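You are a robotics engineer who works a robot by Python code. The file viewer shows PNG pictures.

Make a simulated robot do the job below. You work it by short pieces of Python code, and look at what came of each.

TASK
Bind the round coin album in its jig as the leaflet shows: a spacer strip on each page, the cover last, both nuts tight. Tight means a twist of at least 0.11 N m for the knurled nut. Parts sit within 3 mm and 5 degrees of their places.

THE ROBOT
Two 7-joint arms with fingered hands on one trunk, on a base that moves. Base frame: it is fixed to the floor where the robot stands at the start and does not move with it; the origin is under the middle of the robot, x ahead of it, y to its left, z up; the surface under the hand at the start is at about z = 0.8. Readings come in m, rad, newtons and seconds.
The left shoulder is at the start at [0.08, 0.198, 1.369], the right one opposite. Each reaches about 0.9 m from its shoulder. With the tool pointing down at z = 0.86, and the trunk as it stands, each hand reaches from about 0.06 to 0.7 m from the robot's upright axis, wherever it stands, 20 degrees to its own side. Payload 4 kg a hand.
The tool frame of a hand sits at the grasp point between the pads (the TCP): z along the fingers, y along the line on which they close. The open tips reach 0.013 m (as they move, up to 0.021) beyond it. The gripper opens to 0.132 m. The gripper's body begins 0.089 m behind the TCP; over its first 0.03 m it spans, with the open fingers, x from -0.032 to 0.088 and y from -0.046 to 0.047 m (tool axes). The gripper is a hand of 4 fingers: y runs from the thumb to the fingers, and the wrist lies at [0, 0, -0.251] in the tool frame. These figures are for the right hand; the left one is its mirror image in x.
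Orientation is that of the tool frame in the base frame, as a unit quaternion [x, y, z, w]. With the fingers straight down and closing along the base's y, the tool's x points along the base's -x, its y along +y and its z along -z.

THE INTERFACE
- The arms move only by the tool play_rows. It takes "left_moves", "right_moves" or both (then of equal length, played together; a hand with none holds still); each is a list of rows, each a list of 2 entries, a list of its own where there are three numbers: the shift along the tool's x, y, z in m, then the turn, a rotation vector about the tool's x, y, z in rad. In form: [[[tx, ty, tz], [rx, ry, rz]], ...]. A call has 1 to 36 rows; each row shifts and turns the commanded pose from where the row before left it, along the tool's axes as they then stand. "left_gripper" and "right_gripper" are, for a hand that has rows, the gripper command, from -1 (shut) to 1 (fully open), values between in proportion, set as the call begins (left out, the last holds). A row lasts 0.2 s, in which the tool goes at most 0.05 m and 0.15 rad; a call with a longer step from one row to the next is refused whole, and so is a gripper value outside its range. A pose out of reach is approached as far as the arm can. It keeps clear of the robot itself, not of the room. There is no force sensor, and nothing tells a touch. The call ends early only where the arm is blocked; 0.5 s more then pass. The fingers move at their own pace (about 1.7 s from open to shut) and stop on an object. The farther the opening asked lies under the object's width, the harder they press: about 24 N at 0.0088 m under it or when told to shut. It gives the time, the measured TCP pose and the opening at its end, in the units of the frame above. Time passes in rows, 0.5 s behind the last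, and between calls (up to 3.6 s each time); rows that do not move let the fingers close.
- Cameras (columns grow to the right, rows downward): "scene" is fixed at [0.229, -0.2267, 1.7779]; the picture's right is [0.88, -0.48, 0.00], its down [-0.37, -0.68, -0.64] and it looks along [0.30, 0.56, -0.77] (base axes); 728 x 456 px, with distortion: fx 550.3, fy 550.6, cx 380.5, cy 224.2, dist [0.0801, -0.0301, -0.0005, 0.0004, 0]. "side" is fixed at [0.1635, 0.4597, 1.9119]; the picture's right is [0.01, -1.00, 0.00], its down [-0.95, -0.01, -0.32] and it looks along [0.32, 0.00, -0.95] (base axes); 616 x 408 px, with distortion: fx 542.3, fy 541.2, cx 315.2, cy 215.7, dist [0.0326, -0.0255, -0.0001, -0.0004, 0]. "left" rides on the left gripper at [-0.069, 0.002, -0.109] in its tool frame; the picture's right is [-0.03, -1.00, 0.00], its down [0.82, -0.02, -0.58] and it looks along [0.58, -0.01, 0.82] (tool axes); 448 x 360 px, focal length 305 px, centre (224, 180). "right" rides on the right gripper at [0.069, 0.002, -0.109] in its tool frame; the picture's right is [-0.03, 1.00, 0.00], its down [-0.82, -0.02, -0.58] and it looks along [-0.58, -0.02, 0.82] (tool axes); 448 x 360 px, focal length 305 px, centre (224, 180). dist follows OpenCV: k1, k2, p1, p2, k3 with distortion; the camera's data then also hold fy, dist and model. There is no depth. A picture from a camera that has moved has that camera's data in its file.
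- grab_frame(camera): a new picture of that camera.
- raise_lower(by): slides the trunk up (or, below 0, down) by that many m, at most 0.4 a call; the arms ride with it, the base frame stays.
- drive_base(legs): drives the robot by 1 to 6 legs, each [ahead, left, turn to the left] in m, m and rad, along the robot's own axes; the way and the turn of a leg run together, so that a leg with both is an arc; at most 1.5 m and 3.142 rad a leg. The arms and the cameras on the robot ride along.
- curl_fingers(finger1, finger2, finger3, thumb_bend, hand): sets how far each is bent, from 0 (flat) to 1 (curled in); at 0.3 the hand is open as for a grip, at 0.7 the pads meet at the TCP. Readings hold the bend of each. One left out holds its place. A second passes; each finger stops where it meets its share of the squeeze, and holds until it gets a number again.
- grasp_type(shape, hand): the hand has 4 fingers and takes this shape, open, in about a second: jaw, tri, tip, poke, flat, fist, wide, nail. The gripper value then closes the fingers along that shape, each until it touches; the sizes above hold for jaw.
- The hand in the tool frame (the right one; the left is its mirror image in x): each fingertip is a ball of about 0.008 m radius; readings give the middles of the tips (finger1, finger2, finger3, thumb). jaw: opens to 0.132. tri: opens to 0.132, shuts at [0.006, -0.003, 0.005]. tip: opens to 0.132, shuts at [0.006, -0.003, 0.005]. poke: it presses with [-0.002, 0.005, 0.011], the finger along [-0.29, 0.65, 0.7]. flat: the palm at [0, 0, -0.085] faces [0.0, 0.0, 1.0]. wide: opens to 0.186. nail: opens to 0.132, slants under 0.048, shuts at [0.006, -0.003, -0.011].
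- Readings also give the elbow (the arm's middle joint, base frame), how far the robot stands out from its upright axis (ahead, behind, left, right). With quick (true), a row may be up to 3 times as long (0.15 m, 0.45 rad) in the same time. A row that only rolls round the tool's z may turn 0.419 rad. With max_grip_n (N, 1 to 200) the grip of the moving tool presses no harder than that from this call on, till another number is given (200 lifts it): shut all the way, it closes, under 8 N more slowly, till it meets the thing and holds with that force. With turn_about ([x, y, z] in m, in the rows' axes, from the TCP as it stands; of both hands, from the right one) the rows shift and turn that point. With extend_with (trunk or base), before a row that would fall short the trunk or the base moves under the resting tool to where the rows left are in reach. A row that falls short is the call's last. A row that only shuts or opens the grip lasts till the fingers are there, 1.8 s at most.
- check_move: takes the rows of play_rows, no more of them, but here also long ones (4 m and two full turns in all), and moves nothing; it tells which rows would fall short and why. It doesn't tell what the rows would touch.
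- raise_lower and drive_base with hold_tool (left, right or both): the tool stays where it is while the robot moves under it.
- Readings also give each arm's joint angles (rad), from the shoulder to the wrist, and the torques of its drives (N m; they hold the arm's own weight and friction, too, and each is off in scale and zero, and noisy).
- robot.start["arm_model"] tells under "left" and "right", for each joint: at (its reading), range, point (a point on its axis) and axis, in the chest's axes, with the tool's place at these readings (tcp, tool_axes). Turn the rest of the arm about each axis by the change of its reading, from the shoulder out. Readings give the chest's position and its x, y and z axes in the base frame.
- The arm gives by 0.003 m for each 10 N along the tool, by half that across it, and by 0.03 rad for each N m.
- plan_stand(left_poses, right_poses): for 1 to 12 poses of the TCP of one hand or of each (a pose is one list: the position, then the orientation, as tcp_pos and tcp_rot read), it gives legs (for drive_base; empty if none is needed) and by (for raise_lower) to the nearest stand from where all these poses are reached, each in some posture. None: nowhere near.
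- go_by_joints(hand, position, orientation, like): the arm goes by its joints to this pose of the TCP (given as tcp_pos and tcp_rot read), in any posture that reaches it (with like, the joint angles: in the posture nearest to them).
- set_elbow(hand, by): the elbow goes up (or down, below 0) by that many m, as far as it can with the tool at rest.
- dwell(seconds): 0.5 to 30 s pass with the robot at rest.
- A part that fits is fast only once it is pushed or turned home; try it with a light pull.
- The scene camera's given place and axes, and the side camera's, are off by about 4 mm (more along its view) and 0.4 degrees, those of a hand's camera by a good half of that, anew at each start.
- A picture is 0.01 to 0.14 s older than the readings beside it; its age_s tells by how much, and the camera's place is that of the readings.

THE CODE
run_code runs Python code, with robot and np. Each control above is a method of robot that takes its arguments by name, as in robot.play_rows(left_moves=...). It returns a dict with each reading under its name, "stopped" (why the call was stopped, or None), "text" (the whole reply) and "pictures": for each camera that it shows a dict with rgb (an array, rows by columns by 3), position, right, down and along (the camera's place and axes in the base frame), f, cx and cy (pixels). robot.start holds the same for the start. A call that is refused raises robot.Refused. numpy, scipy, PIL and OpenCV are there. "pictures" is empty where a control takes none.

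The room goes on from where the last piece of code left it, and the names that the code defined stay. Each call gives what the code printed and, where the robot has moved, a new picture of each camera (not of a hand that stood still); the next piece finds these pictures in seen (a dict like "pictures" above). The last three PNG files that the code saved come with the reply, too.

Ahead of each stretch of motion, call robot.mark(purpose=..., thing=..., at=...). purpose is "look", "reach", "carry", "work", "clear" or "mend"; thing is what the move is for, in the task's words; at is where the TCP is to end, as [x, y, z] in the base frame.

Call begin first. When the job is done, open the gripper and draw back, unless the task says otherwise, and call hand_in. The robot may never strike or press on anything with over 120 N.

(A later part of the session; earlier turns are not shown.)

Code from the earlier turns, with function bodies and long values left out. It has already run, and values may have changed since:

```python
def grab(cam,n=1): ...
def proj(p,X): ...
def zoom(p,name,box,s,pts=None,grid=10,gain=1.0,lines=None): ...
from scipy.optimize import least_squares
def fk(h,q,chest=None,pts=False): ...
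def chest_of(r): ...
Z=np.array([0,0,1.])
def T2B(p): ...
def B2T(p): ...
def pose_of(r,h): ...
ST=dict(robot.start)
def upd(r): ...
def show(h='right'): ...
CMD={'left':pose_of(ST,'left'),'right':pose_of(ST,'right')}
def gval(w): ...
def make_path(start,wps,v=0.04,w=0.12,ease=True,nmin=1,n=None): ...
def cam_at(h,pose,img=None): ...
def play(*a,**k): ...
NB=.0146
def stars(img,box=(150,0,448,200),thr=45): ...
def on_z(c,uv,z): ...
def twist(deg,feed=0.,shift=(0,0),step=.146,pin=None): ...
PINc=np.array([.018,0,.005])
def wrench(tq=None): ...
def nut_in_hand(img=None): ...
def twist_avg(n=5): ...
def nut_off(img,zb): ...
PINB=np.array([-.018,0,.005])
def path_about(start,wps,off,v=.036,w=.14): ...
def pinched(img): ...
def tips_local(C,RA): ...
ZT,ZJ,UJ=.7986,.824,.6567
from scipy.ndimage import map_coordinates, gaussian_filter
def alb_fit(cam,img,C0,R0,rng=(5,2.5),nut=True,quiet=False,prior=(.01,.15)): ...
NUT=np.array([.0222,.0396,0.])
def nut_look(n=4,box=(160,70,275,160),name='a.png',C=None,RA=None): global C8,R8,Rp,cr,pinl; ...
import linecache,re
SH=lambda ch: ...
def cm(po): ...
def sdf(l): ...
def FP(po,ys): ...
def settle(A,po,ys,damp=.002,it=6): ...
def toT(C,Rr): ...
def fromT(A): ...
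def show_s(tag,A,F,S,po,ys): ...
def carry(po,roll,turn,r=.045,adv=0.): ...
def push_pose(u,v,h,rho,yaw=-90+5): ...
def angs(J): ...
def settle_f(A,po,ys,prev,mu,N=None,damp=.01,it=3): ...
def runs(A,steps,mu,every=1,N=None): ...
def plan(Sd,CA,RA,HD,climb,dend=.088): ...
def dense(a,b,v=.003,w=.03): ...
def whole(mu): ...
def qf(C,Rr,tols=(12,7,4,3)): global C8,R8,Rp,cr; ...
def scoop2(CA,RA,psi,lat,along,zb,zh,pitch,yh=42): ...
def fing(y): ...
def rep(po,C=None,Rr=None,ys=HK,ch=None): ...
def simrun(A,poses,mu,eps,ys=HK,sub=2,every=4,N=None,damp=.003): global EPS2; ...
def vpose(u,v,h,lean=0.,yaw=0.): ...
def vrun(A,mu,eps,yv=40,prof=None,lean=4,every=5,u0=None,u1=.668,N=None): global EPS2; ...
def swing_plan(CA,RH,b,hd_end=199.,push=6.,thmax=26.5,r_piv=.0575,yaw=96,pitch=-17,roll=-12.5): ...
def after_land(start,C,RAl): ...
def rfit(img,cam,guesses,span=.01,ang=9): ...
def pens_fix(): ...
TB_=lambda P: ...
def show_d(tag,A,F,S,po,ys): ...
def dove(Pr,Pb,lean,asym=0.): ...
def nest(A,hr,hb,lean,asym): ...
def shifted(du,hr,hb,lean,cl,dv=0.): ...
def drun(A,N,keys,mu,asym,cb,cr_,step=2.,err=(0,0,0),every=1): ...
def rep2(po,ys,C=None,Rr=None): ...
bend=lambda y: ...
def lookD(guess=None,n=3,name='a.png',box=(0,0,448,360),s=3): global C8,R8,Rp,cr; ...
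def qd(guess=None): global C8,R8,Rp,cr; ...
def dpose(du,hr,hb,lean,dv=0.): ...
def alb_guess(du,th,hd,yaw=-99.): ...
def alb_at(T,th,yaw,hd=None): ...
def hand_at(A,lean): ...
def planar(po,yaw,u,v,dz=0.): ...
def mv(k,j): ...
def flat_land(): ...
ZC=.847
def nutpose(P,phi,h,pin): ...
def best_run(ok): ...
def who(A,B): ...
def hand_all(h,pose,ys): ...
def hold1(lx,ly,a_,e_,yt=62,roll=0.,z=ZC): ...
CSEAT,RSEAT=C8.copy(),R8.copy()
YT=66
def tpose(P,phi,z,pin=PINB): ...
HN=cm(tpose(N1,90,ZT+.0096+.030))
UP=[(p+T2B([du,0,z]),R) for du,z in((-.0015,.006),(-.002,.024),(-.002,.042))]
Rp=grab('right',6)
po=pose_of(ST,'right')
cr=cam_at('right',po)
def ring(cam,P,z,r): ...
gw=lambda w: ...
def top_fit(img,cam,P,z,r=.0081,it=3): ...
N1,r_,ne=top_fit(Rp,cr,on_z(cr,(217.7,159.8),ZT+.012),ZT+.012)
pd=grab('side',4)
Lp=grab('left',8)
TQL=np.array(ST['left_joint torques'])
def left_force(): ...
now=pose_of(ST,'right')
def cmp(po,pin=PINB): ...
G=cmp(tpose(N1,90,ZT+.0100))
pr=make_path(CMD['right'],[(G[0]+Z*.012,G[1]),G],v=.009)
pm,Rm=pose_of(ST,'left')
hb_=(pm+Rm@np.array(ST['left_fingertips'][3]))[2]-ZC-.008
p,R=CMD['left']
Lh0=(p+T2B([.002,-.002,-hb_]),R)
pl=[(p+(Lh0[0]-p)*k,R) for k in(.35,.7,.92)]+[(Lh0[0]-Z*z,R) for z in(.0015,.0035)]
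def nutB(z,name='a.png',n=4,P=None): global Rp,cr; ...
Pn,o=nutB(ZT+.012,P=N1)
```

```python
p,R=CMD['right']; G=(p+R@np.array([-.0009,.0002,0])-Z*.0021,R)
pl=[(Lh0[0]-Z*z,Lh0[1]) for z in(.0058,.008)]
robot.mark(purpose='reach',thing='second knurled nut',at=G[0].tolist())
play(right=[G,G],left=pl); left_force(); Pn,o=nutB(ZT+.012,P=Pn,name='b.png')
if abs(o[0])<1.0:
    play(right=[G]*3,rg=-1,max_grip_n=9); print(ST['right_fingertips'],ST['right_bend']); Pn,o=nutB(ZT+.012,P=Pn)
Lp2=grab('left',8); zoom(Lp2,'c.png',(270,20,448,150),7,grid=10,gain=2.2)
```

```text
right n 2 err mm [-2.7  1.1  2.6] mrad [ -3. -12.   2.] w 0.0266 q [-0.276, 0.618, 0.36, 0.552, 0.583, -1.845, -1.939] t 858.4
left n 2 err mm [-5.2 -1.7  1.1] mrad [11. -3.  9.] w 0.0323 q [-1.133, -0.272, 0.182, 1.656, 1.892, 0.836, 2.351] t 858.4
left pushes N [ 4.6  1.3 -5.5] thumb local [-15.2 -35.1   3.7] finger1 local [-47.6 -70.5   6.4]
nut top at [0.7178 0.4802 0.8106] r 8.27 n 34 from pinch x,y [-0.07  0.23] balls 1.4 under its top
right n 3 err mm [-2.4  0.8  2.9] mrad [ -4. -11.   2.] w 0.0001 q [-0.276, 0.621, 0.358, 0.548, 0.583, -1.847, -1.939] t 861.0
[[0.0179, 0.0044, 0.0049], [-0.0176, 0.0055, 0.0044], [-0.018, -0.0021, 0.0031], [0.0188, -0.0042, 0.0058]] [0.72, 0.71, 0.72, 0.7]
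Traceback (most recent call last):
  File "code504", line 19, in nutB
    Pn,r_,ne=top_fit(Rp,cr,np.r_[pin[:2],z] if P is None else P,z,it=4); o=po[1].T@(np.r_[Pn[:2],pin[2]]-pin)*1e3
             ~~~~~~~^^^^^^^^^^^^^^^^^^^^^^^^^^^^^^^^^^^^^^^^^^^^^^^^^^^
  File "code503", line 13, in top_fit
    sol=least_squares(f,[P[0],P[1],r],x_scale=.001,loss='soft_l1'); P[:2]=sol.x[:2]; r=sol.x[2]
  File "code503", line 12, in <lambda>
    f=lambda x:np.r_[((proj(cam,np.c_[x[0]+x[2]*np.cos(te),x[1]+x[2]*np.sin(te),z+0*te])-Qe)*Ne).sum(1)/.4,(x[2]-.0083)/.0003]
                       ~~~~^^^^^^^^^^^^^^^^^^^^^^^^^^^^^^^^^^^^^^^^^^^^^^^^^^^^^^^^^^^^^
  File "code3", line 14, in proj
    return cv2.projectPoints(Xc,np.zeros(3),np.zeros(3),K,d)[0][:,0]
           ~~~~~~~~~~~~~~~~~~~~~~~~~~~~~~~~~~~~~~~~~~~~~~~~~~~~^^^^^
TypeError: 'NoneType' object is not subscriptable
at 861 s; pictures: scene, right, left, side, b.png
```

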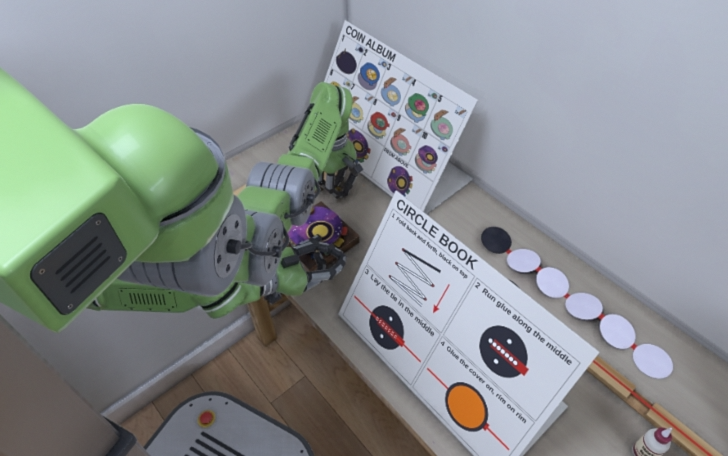

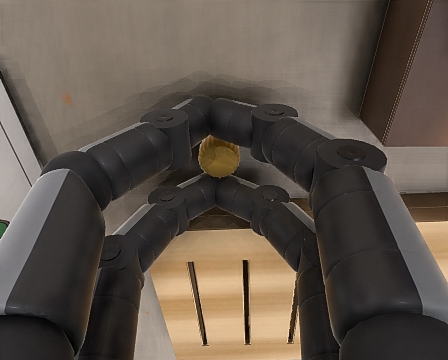

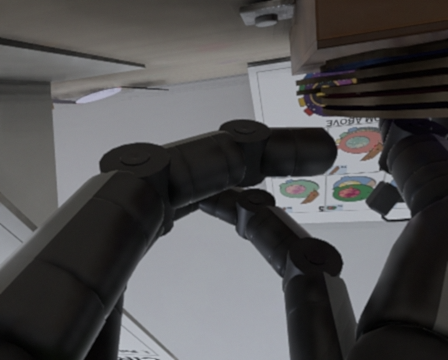

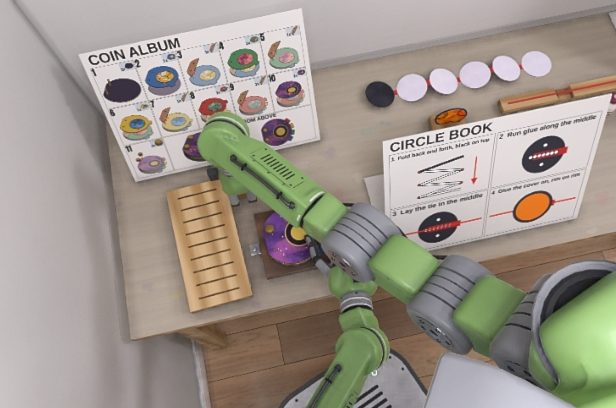

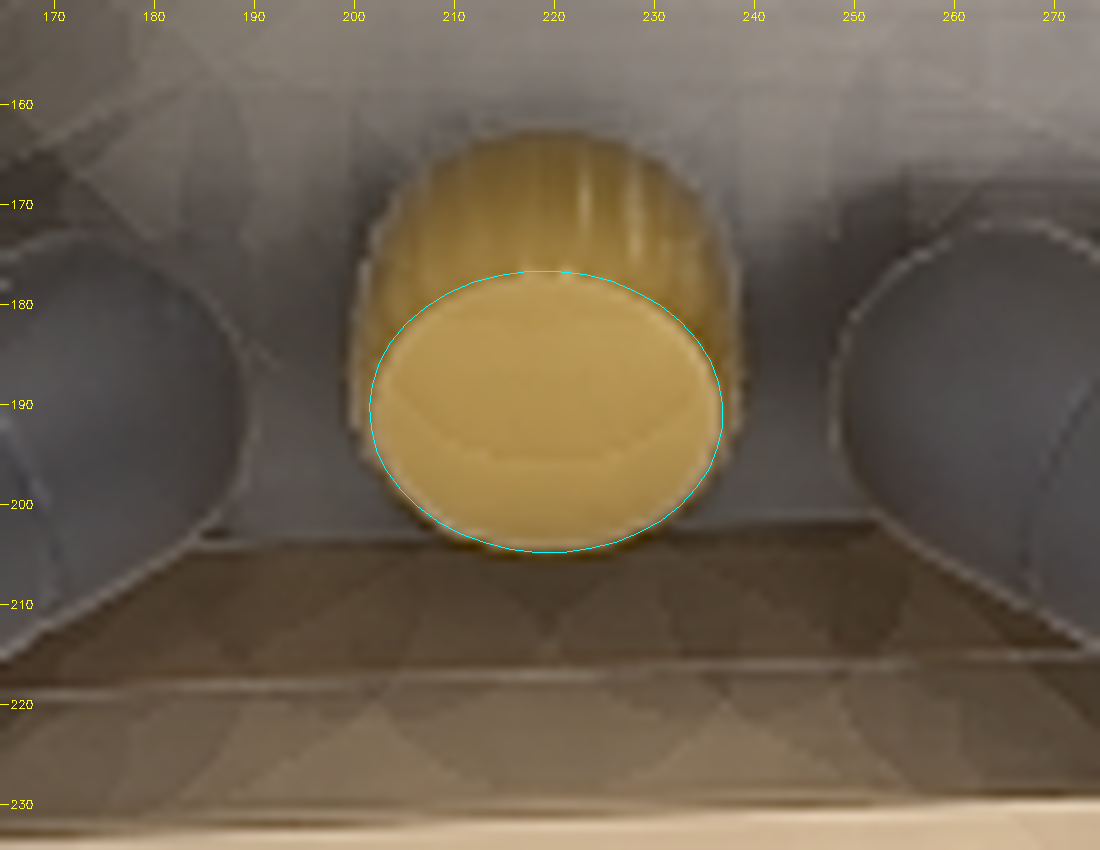

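```python
Rp=grab('right',8); po=pose_of(ST,'right'); cr=cam_at('right',po)
Pn,r_,ne=top_fit(Rp,cr,on_z(cr,(218.5,161),ZT+.012),ZT+.012,it=4); print(np.round(B2T(Pn),4),r_,ne,'in tool',np.round(po[1].T@(Pn-po[0])*1e3,1))
zoom(Rp,'a.png',(160,85,280,225),8,grid=10,gain=1.7,lines=[ring(cr,Pn,ZT+.012,r_)])
Lp2=grab('left',12); zoom(Lp2,'b.png',(280,30,448,170),7,grid=10,gain=2.4); print(ST['left_fingertips'],ST['left_bend'])
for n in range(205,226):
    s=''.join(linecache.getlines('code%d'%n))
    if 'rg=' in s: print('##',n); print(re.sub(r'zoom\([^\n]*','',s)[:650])
```

```text
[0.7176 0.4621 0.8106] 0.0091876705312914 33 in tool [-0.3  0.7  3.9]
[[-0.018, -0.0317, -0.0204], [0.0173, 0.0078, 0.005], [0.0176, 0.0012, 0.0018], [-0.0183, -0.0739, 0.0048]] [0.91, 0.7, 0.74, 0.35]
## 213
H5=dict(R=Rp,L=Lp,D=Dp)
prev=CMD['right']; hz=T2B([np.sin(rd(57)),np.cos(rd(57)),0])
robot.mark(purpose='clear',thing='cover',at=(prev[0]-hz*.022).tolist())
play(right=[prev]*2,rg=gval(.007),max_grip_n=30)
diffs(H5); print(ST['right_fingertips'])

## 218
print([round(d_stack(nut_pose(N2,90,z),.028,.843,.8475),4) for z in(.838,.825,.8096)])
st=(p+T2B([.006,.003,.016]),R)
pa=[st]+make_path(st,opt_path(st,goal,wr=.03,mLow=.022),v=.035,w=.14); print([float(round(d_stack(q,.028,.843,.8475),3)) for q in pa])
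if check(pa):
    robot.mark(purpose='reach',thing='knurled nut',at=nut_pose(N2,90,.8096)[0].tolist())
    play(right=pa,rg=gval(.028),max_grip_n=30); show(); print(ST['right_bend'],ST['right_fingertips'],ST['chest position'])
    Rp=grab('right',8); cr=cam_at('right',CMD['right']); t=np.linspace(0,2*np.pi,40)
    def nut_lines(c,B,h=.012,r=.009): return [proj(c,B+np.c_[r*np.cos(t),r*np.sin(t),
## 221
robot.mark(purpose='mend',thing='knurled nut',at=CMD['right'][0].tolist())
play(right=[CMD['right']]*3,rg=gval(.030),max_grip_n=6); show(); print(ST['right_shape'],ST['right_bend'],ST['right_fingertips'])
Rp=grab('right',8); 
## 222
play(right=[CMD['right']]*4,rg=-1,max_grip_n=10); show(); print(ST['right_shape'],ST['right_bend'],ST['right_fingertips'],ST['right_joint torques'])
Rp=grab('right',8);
at 867 s; pictures: a.png, b.png
```

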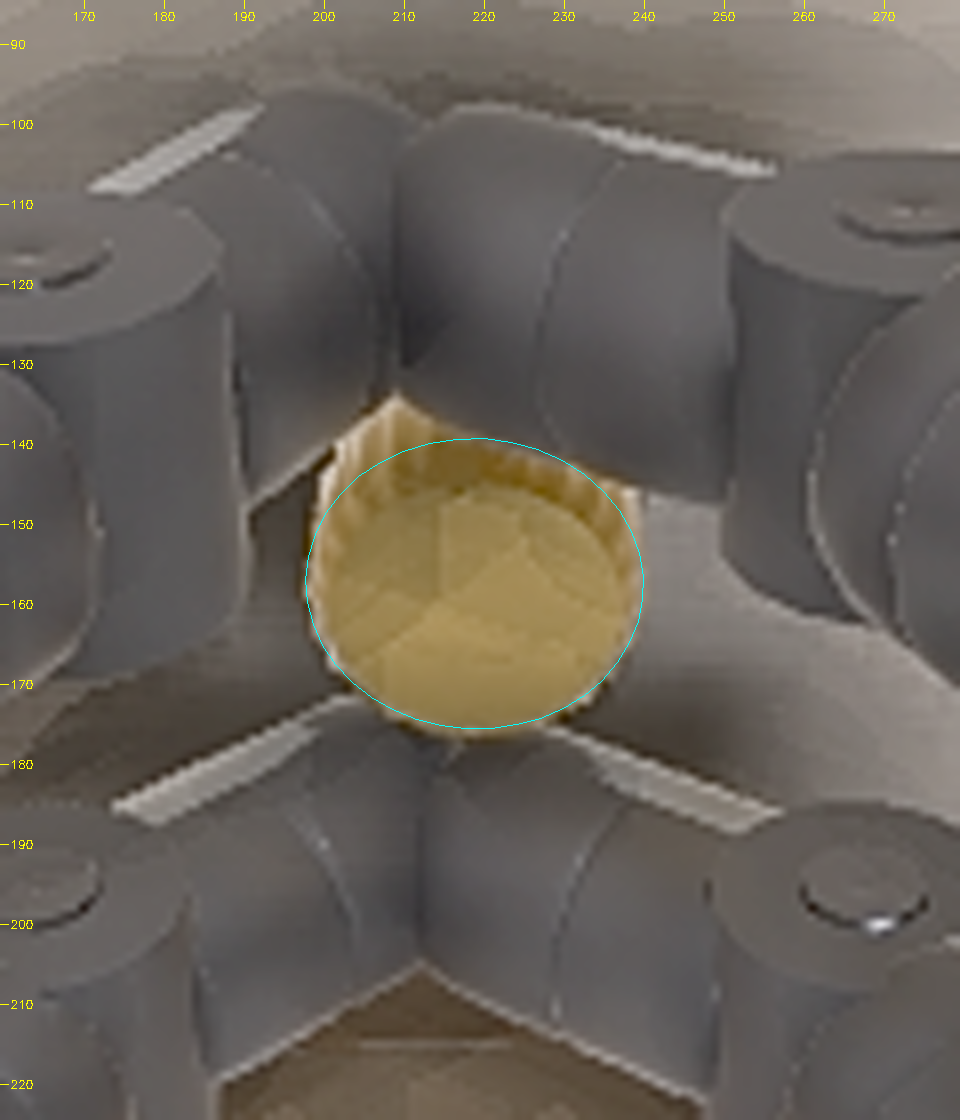

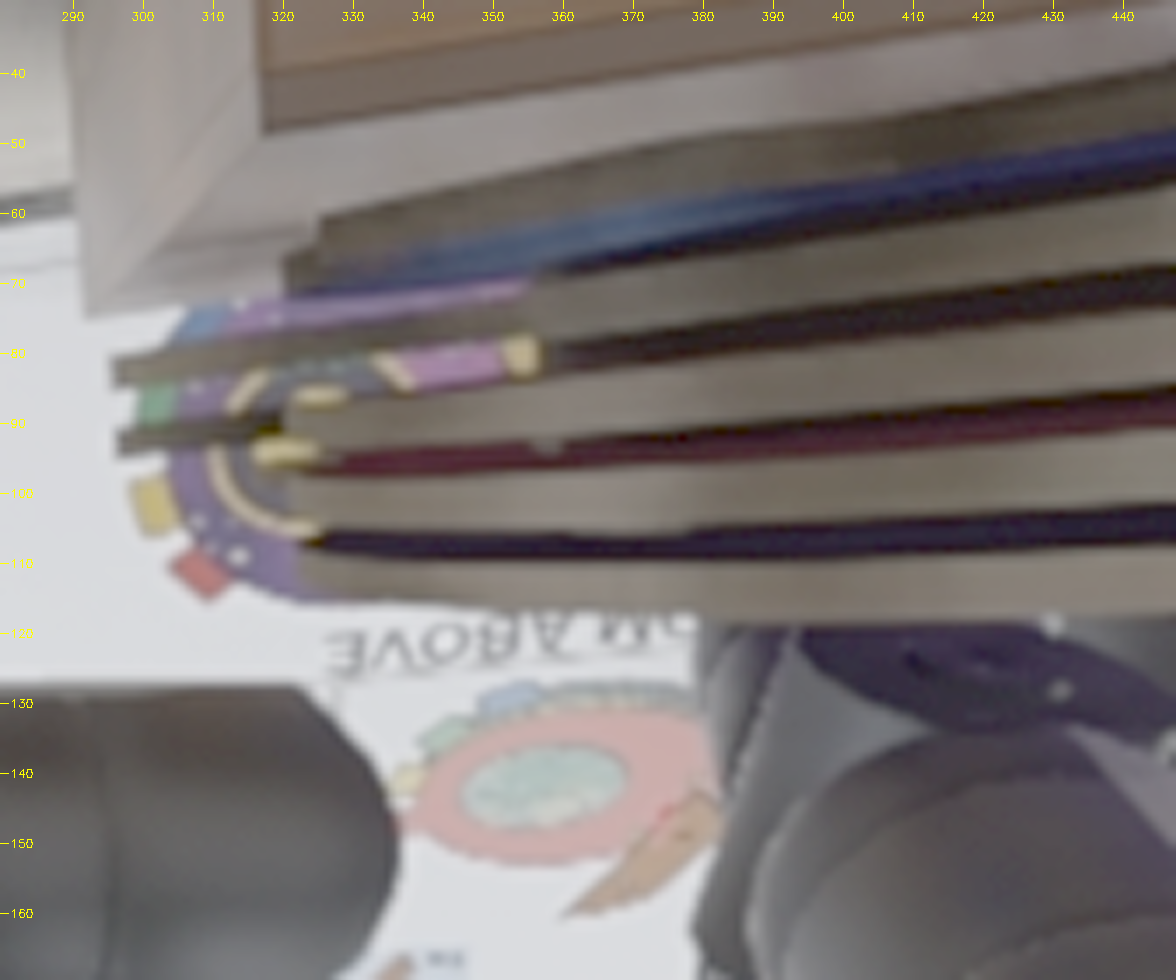

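```python
import linecache, inspect
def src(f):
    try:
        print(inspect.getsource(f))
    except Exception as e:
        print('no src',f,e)
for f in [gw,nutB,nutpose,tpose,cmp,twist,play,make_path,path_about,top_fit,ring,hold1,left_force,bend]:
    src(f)
print(PINB,PINc,NB)
print(NUT)
```

```text
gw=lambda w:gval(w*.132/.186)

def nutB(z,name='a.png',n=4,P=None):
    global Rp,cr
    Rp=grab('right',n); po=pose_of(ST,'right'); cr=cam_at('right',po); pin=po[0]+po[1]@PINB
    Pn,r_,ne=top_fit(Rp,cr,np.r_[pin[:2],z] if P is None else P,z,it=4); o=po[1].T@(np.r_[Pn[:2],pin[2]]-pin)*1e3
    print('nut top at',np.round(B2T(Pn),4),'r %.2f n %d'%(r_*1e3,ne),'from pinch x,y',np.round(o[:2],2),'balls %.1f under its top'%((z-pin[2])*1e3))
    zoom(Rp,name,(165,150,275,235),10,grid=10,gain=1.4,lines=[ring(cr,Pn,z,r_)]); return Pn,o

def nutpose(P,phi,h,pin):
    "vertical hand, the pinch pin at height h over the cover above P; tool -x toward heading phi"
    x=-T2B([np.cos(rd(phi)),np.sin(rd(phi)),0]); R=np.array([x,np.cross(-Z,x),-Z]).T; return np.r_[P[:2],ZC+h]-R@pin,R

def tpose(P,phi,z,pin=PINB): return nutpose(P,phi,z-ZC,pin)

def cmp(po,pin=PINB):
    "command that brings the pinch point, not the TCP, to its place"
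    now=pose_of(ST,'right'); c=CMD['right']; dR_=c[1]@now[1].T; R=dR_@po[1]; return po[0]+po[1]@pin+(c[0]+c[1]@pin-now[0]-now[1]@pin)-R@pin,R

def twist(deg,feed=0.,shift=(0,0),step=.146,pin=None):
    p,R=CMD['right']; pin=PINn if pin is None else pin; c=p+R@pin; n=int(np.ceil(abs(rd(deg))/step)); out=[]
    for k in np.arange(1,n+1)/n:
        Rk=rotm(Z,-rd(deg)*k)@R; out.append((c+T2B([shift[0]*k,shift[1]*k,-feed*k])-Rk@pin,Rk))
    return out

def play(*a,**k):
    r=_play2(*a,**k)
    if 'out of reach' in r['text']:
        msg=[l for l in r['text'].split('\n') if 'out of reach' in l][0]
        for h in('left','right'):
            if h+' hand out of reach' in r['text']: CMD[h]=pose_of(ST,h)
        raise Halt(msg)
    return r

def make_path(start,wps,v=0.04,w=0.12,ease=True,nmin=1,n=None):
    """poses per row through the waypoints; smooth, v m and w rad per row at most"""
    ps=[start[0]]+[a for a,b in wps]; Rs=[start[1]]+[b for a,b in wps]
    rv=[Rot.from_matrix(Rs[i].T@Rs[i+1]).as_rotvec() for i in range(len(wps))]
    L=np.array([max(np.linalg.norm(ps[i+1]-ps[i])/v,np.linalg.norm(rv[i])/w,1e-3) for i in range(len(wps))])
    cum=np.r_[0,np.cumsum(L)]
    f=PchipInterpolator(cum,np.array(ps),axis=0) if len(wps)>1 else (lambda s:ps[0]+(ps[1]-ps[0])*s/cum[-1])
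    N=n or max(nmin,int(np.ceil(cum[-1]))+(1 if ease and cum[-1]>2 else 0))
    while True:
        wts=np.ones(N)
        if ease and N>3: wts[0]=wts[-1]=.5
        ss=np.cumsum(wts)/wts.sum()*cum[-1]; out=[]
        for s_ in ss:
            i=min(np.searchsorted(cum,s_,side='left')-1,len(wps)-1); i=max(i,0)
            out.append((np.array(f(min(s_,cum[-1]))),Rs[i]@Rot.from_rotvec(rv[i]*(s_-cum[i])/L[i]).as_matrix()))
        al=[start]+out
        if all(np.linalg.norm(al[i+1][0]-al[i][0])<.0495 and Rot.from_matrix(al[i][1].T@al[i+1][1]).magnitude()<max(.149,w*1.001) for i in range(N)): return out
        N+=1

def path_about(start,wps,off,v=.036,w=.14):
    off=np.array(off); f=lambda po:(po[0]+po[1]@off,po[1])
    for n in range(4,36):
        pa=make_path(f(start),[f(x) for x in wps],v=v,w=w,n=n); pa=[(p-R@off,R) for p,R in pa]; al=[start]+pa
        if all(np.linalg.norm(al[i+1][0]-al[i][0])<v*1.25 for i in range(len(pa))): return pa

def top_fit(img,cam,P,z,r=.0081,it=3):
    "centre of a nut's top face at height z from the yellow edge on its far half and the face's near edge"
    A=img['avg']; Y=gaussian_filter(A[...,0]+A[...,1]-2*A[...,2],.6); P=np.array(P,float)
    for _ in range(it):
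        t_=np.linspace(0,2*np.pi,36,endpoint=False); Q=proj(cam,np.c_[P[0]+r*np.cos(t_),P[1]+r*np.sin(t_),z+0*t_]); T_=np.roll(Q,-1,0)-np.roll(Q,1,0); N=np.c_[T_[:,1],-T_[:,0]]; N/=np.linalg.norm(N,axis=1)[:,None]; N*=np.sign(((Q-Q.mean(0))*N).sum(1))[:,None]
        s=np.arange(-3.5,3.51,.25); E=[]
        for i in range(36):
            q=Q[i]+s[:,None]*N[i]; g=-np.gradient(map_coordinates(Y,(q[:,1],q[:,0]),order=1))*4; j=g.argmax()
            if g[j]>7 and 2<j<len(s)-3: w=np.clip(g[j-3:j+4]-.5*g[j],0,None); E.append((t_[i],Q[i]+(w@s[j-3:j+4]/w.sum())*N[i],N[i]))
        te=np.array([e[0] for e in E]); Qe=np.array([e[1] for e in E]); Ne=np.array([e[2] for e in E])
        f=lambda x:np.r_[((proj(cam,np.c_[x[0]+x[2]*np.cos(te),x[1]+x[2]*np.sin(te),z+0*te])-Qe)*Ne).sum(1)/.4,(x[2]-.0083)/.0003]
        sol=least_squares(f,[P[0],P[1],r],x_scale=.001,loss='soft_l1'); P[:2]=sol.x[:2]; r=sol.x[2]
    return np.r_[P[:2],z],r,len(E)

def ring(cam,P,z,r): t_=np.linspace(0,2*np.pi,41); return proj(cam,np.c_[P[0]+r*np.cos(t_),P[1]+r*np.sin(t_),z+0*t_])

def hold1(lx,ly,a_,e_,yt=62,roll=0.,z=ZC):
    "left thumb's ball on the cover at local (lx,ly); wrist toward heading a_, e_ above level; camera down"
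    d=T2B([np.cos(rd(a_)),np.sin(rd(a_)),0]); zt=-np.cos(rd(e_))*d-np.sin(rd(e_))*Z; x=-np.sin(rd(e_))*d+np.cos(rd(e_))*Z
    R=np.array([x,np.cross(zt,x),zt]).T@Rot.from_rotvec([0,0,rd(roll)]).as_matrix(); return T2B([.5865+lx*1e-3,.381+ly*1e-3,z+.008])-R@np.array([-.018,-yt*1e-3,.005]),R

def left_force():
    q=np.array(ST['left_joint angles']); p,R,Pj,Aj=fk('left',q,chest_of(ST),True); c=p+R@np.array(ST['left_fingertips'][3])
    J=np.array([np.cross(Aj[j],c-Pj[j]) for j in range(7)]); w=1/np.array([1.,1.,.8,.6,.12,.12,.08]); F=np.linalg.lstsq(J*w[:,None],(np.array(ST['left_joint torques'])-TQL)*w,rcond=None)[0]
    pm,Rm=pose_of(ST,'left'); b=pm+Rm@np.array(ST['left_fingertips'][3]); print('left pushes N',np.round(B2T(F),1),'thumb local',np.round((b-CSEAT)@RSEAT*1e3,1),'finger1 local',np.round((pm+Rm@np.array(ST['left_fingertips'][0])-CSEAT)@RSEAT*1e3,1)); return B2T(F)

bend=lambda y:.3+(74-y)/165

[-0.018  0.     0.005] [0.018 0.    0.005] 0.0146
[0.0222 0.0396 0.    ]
at 867 s; pictures: none, as the robot has not moved
```

```python
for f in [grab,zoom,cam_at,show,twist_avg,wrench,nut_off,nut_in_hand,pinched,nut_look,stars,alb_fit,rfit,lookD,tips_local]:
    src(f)
Rp=grab('right',4); S=grab('scene',2); D=grab('side',2); Lp=grab('left',2)
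from PIL import Image
Image.fromarray(np.clip(Rp['avg'],0,255).astype('uint8')).resize((896,720),Image.LANCZOS).save('a.png')
Image.fromarray(np.clip(S['avg'],0,255).astype('uint8')).resize((1456,912),Image.LANCZOS).save('b.png')
Image.fromarray(np.clip(Lp['avg'],0,255).astype('uint8')).resize((896,720),Image.LANCZOS).save('c.png')
print({k:v for k,v in ST.items() if k not in('pictures','text')})
```

```text
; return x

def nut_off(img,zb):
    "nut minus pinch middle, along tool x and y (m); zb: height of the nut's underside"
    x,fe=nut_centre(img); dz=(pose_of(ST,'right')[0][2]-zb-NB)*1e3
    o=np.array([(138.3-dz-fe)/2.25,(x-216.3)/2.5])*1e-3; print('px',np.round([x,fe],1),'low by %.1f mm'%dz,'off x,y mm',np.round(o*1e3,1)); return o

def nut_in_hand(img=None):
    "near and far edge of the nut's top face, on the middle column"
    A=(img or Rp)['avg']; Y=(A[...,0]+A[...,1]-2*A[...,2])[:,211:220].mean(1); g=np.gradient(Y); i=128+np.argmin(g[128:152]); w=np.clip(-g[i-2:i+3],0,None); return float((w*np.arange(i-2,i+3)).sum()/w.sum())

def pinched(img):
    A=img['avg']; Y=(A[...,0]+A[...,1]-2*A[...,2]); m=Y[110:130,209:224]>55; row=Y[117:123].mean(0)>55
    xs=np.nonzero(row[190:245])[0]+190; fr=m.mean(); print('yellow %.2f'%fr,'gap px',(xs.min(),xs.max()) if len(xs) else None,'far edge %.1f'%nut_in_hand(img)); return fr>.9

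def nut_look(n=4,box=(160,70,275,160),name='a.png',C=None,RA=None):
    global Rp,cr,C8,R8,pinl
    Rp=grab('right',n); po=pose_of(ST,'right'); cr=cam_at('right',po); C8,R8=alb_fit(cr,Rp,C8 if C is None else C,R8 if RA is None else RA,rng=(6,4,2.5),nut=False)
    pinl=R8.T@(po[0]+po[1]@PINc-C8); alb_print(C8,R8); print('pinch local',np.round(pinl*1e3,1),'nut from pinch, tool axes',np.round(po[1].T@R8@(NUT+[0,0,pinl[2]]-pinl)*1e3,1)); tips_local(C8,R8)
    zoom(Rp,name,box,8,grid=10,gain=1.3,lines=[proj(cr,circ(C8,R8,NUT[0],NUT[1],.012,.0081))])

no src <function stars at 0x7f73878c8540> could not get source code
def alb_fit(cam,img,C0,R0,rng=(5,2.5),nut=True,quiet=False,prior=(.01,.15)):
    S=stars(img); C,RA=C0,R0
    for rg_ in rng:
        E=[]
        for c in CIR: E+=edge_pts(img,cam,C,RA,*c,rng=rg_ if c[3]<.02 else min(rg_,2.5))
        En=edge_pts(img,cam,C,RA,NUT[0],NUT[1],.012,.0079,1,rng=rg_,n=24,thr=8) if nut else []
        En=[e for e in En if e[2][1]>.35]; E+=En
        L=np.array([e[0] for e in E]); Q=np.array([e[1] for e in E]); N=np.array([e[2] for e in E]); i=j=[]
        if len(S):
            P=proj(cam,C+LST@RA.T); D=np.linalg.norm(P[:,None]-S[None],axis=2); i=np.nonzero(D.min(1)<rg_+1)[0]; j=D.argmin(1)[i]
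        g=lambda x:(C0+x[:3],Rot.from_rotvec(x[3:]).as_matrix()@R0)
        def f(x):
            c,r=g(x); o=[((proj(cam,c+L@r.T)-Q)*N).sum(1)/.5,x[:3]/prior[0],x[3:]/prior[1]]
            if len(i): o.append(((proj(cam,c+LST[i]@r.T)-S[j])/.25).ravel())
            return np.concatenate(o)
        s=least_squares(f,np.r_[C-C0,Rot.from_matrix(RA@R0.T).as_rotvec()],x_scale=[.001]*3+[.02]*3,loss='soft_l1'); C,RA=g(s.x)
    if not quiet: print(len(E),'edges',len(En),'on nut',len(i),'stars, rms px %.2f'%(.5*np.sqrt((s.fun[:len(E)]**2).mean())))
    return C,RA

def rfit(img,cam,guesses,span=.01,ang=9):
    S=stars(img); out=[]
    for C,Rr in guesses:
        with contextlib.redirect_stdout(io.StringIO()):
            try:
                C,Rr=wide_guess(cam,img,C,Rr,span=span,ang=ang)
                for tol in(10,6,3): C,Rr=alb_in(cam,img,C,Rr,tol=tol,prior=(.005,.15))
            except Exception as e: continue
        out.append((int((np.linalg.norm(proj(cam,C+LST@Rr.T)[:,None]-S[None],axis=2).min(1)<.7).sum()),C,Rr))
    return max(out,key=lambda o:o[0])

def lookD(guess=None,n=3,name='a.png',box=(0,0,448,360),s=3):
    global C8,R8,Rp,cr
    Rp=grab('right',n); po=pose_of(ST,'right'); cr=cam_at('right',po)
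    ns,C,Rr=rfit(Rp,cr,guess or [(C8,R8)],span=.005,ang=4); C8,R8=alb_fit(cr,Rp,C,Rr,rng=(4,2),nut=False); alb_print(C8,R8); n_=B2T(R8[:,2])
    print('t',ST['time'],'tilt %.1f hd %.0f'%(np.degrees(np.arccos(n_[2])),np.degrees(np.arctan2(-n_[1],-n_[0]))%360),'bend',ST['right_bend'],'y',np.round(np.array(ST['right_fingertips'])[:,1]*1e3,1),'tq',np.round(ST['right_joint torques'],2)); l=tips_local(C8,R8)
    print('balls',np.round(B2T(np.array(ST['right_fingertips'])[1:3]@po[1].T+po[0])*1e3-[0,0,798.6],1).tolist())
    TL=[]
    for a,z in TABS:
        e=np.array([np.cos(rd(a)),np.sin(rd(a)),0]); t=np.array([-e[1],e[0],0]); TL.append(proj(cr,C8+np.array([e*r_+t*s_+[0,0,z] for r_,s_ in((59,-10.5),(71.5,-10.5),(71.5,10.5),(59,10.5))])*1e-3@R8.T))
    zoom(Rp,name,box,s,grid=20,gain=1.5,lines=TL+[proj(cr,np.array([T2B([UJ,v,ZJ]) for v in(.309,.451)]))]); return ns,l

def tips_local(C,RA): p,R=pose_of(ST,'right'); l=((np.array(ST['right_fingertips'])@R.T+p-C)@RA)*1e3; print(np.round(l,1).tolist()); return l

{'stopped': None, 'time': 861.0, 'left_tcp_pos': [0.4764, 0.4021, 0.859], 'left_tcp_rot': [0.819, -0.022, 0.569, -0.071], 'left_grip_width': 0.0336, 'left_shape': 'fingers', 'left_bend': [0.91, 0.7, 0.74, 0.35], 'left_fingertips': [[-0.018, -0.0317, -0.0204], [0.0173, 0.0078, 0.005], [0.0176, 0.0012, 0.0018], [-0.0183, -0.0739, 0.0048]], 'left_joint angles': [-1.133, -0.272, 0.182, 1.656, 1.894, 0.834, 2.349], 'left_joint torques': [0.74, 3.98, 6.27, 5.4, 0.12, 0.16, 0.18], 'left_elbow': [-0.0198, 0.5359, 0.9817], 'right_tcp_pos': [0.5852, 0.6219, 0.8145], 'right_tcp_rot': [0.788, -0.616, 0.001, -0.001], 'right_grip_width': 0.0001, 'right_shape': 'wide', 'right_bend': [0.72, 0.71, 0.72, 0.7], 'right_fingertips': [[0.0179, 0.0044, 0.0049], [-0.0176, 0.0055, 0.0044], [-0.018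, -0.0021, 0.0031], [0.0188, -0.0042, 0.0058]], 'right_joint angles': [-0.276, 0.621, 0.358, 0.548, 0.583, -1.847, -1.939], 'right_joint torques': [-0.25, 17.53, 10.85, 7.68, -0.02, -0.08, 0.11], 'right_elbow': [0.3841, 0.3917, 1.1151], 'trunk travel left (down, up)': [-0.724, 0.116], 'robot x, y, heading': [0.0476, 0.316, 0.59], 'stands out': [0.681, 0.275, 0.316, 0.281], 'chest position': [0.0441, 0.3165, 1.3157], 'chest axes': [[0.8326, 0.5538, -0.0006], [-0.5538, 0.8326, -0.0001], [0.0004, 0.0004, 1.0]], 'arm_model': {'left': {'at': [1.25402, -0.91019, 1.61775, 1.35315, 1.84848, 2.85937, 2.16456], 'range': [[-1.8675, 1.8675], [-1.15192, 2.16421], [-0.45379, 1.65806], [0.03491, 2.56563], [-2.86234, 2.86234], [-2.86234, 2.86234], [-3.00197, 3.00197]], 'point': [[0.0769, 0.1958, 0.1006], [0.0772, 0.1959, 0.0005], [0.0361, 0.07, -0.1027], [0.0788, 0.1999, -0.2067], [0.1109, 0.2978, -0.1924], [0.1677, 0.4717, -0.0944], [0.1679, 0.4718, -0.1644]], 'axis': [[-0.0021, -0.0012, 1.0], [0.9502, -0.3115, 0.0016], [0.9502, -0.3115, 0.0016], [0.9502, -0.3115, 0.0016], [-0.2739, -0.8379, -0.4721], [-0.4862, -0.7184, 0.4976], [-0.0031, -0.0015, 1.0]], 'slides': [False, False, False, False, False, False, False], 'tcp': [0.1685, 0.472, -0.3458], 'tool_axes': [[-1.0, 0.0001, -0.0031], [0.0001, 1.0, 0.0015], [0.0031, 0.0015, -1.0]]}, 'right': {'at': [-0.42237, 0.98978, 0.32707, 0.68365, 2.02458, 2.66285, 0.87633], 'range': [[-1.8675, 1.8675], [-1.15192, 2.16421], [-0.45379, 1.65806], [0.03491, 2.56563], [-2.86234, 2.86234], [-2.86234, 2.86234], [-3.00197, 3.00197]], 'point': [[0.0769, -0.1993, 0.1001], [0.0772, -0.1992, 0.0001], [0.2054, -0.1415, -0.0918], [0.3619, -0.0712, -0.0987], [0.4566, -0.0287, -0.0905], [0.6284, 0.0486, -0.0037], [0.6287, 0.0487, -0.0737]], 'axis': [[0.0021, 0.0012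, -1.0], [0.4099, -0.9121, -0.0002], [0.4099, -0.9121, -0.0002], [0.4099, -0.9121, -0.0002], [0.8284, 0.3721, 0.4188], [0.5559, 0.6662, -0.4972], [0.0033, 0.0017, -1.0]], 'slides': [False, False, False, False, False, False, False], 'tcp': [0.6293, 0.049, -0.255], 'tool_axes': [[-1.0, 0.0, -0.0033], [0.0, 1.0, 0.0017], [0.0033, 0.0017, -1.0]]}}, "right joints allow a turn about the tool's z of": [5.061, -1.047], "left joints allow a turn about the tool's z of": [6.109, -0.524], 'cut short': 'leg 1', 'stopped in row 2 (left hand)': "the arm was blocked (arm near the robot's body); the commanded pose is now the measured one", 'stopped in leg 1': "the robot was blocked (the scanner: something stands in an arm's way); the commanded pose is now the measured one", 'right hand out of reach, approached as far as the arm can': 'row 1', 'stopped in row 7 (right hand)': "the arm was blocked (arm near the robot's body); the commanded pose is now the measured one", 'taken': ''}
at 872 s; pictures: a.png, b.png, c.png
```

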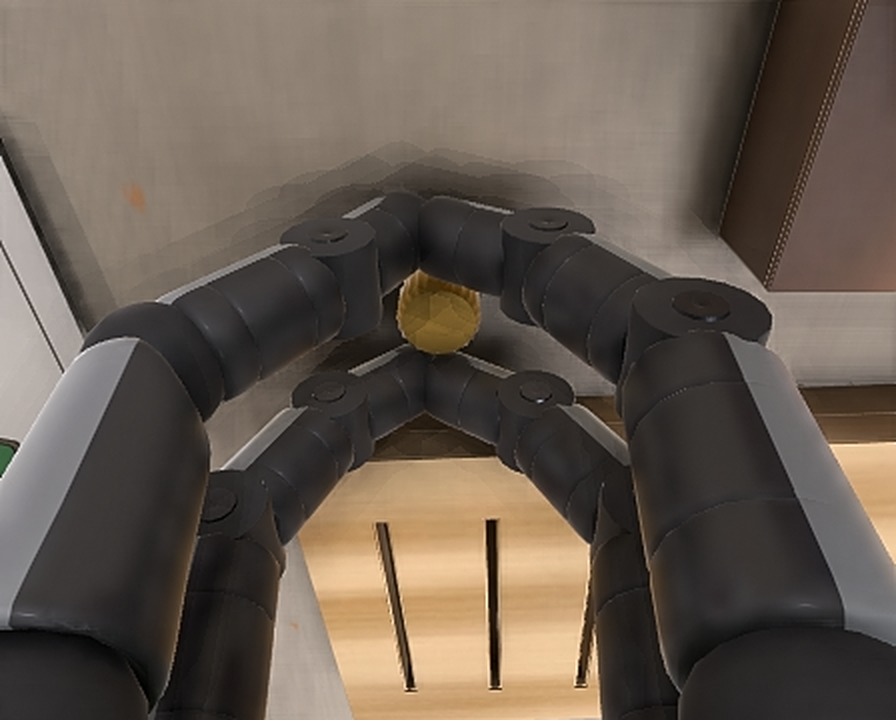

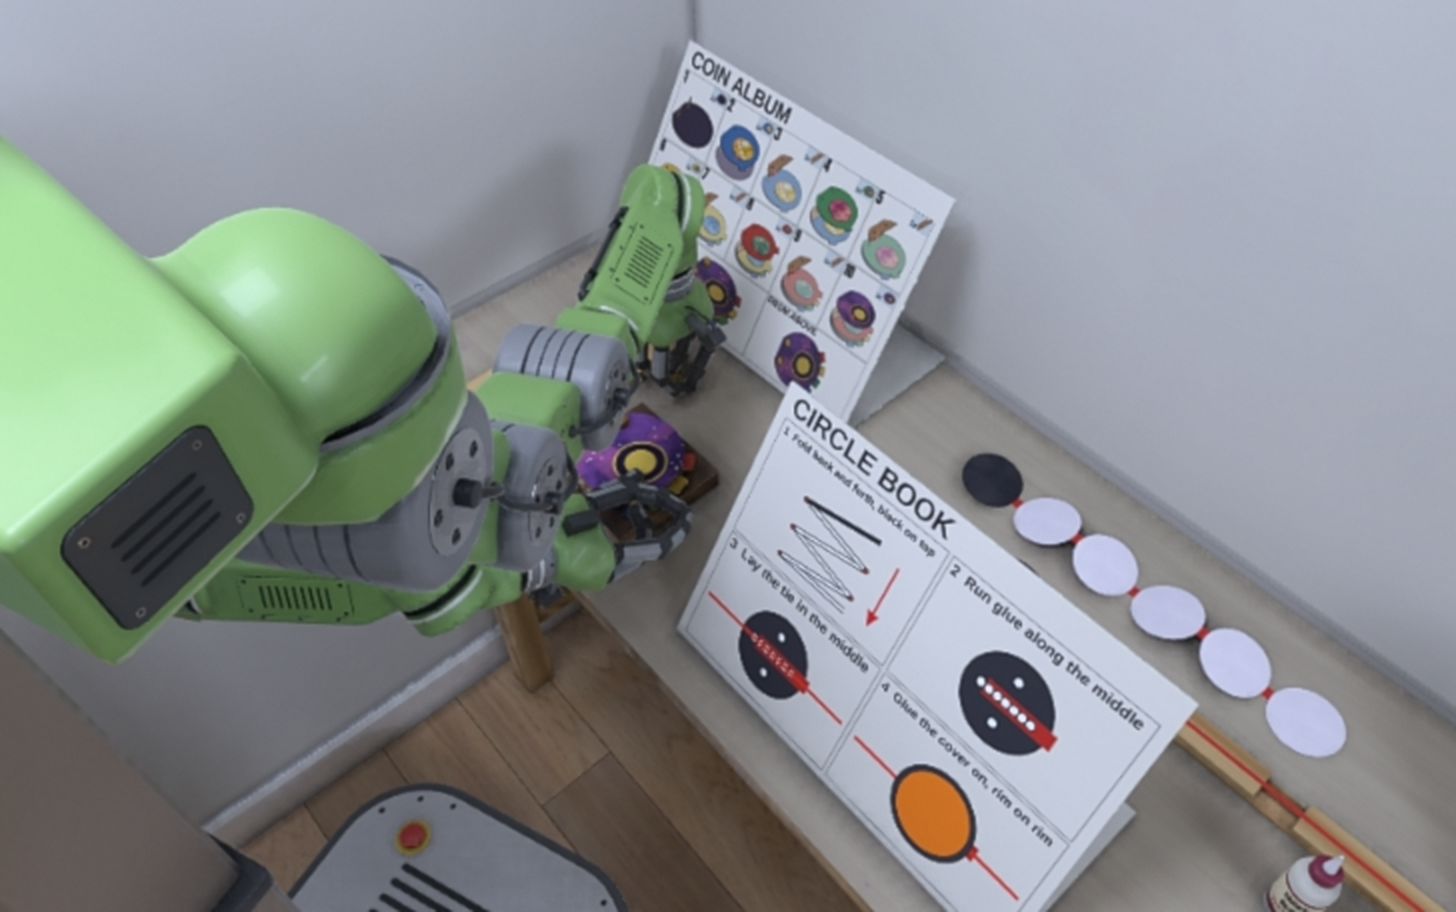

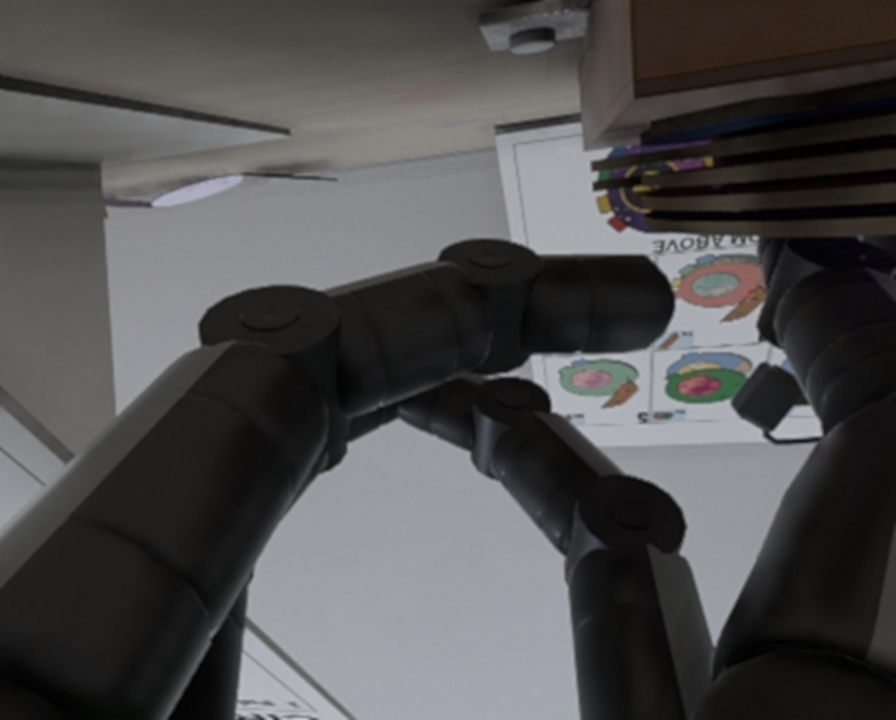

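```python
print(np.round(B2T(Pn),4),ZT)
N1=Pn.copy()
G=cmp(tpose(N1,90,ZT+.0094)); p,R=CMD['right']
print('move',np.round(B2T(G[0]-p)*1e3,1))
pr=[(p,R)]+[(p+(G[0]-p)*k+Z*z,G[1]) for k,z in((.25,.001),(.65,.0015),(.95,.001),(1,0))]
robot.mark(purpose='mend',thing='second knurled nut',at=G[0].tolist())
play(right=pr,rg=gw(.027),max_grip_n=20); print(ST['right_fingertips'],ST['right_joint torques']); show()
Pn,o=nutB(ZT+.012,P=N1,n=8)
```

```text
[0.7176 0.4621 0.8106] 0.7986
move [ -0.6 -17.7  -1.5]
right n 5 err mm [-2.   1.6  4.2] mrad [ -1. -16.   1.] w 0.0264 q [-0.25, 0.543, 0.417, 0.6, 0.604, -1.887, -1.946] t 874.4
[[0.0184, 0.021, 0.0053], [-0.0182, 0.0203, 0.006], [-0.0183, -0.02, 0.0054], [0.0182, -0.0209, 0.0051]] [0.19, 17.33, 9.4, 6.03, -0.18, 0.09, 0.04]
right t 874.4 tcp [0.7181 0.4449 0.8143] z [ 0.005  0.004 -1.   ] x [-0.001 -1.    -0.004] w 0.0264 q [-0.25, 0.543, 0.417, 0.6, 0.604, -1.887, -1.946]
Traceback (most recent call last):
  File "code504", line 19, in nutB
    Pn,r_,ne=top_fit(Rp,cr,np.r_[pin[:2],z] if P is None else P,z,it=4); o=po[1].T@(np.r_[Pn[:2],pin[2]]-pin)*1e3
             ~~~~~~~^^^^^^^^^^^^^^^^^^^^^^^^^^^^^^^^^^^^^^^^^^^^^^^^^^^
  File "code503", line 13, in top_fit
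    sol=least_squares(f,[P[0],P[1],r],x_scale=.001,loss='soft_l1'); P[:2]=sol.x[:2]; r=sol.x[2]
  File "code503", line 12, in <lambda>
    f=lambda x:np.r_[((proj(cam,np.c_[x[0]+x[2]*np.cos(te),x[1]+x[2]*np.sin(te),z+0*te])-Qe)*Ne).sum(1)/.4,(x[2]-.0083)/.0003]
                       ~~~~^^^^^^^^^^^^^^^^^^^^^^^^^^^^^^^^^^^^^^^^^^^^^^^^^^^^^^^^^^^^^
  File "code3", line 14, in proj
    return cv2.projectPoints(Xc,np.zeros(3),np.zeros(3),K,d)[0][:,0]
           ~~~~~~~~~~~~~~~~~~~~~~~~~~~~~~~~~~~~~~~~~~~~~~~~~~~~^^^^^
TypeError: 'NoneType' object is not subscriptable
at 875 s; pictures: scene, right, side
```

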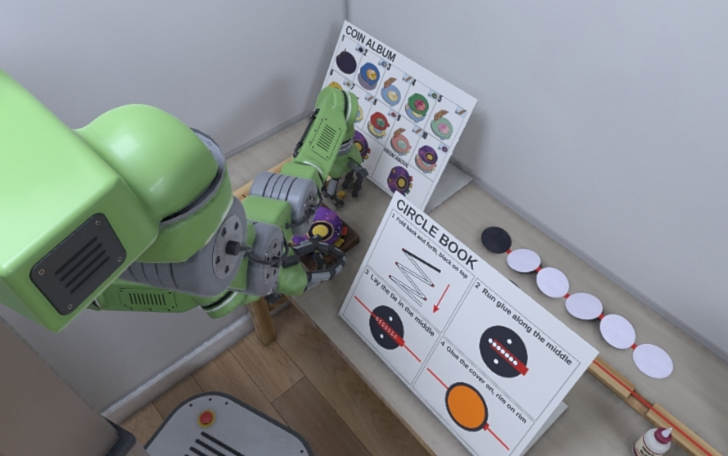

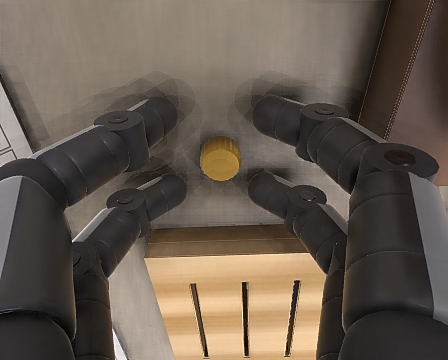

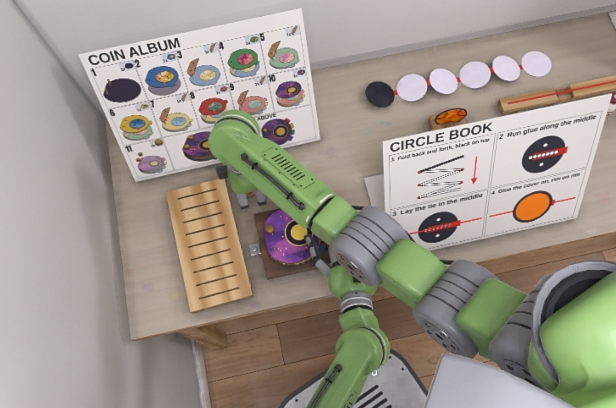

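```python
Rp=grab('right',10); po=pose_of(ST,'right'); cr=cam_at('right',po)
Pn,r_,ne=top_fit(Rp,cr,on_z(cr,(219.5,163),ZT+.012),ZT+.012,it=4); print(np.round(B2T(Pn),4),r_,ne,'in tool',np.round(po[1].T@(Pn-po[0])*1e3,1))
tips=np.array(ST['right_fingertips'])@po[1].T+po[0]
zoom(Rp,'a.png',(130,70,310,240),6,grid=10,gain=1.7,lines=[ring(cr,Pn,ZT+.012,r_),ring(cr,Pn,ZT,.009),ring(cr,N1,ZT+.012,.0081)]+[ring(cr,t,t[2],.008) for t in tips])
print(CMD['right'][0],po[0],np.round(B2T(tips),4))
D=grab('side',8); zoom(D,'b.png',(205,165,275,225),14,grid=10)
```

```text
[0.7177 0.4476 0.8106] 0.00909600394626843 27 in tool [-2.7  0.4  3.7]
[0.5914 0.6043 0.8101] [0.5891 0.6054 0.8143] [[0.6971 0.4265 0.8088]
 [0.6978 0.4631 0.8083]
 [0.7381 0.4632 0.8091]
 [0.739  0.4267 0.8092]]
at 881 s; pictures: a.png, b.png
```

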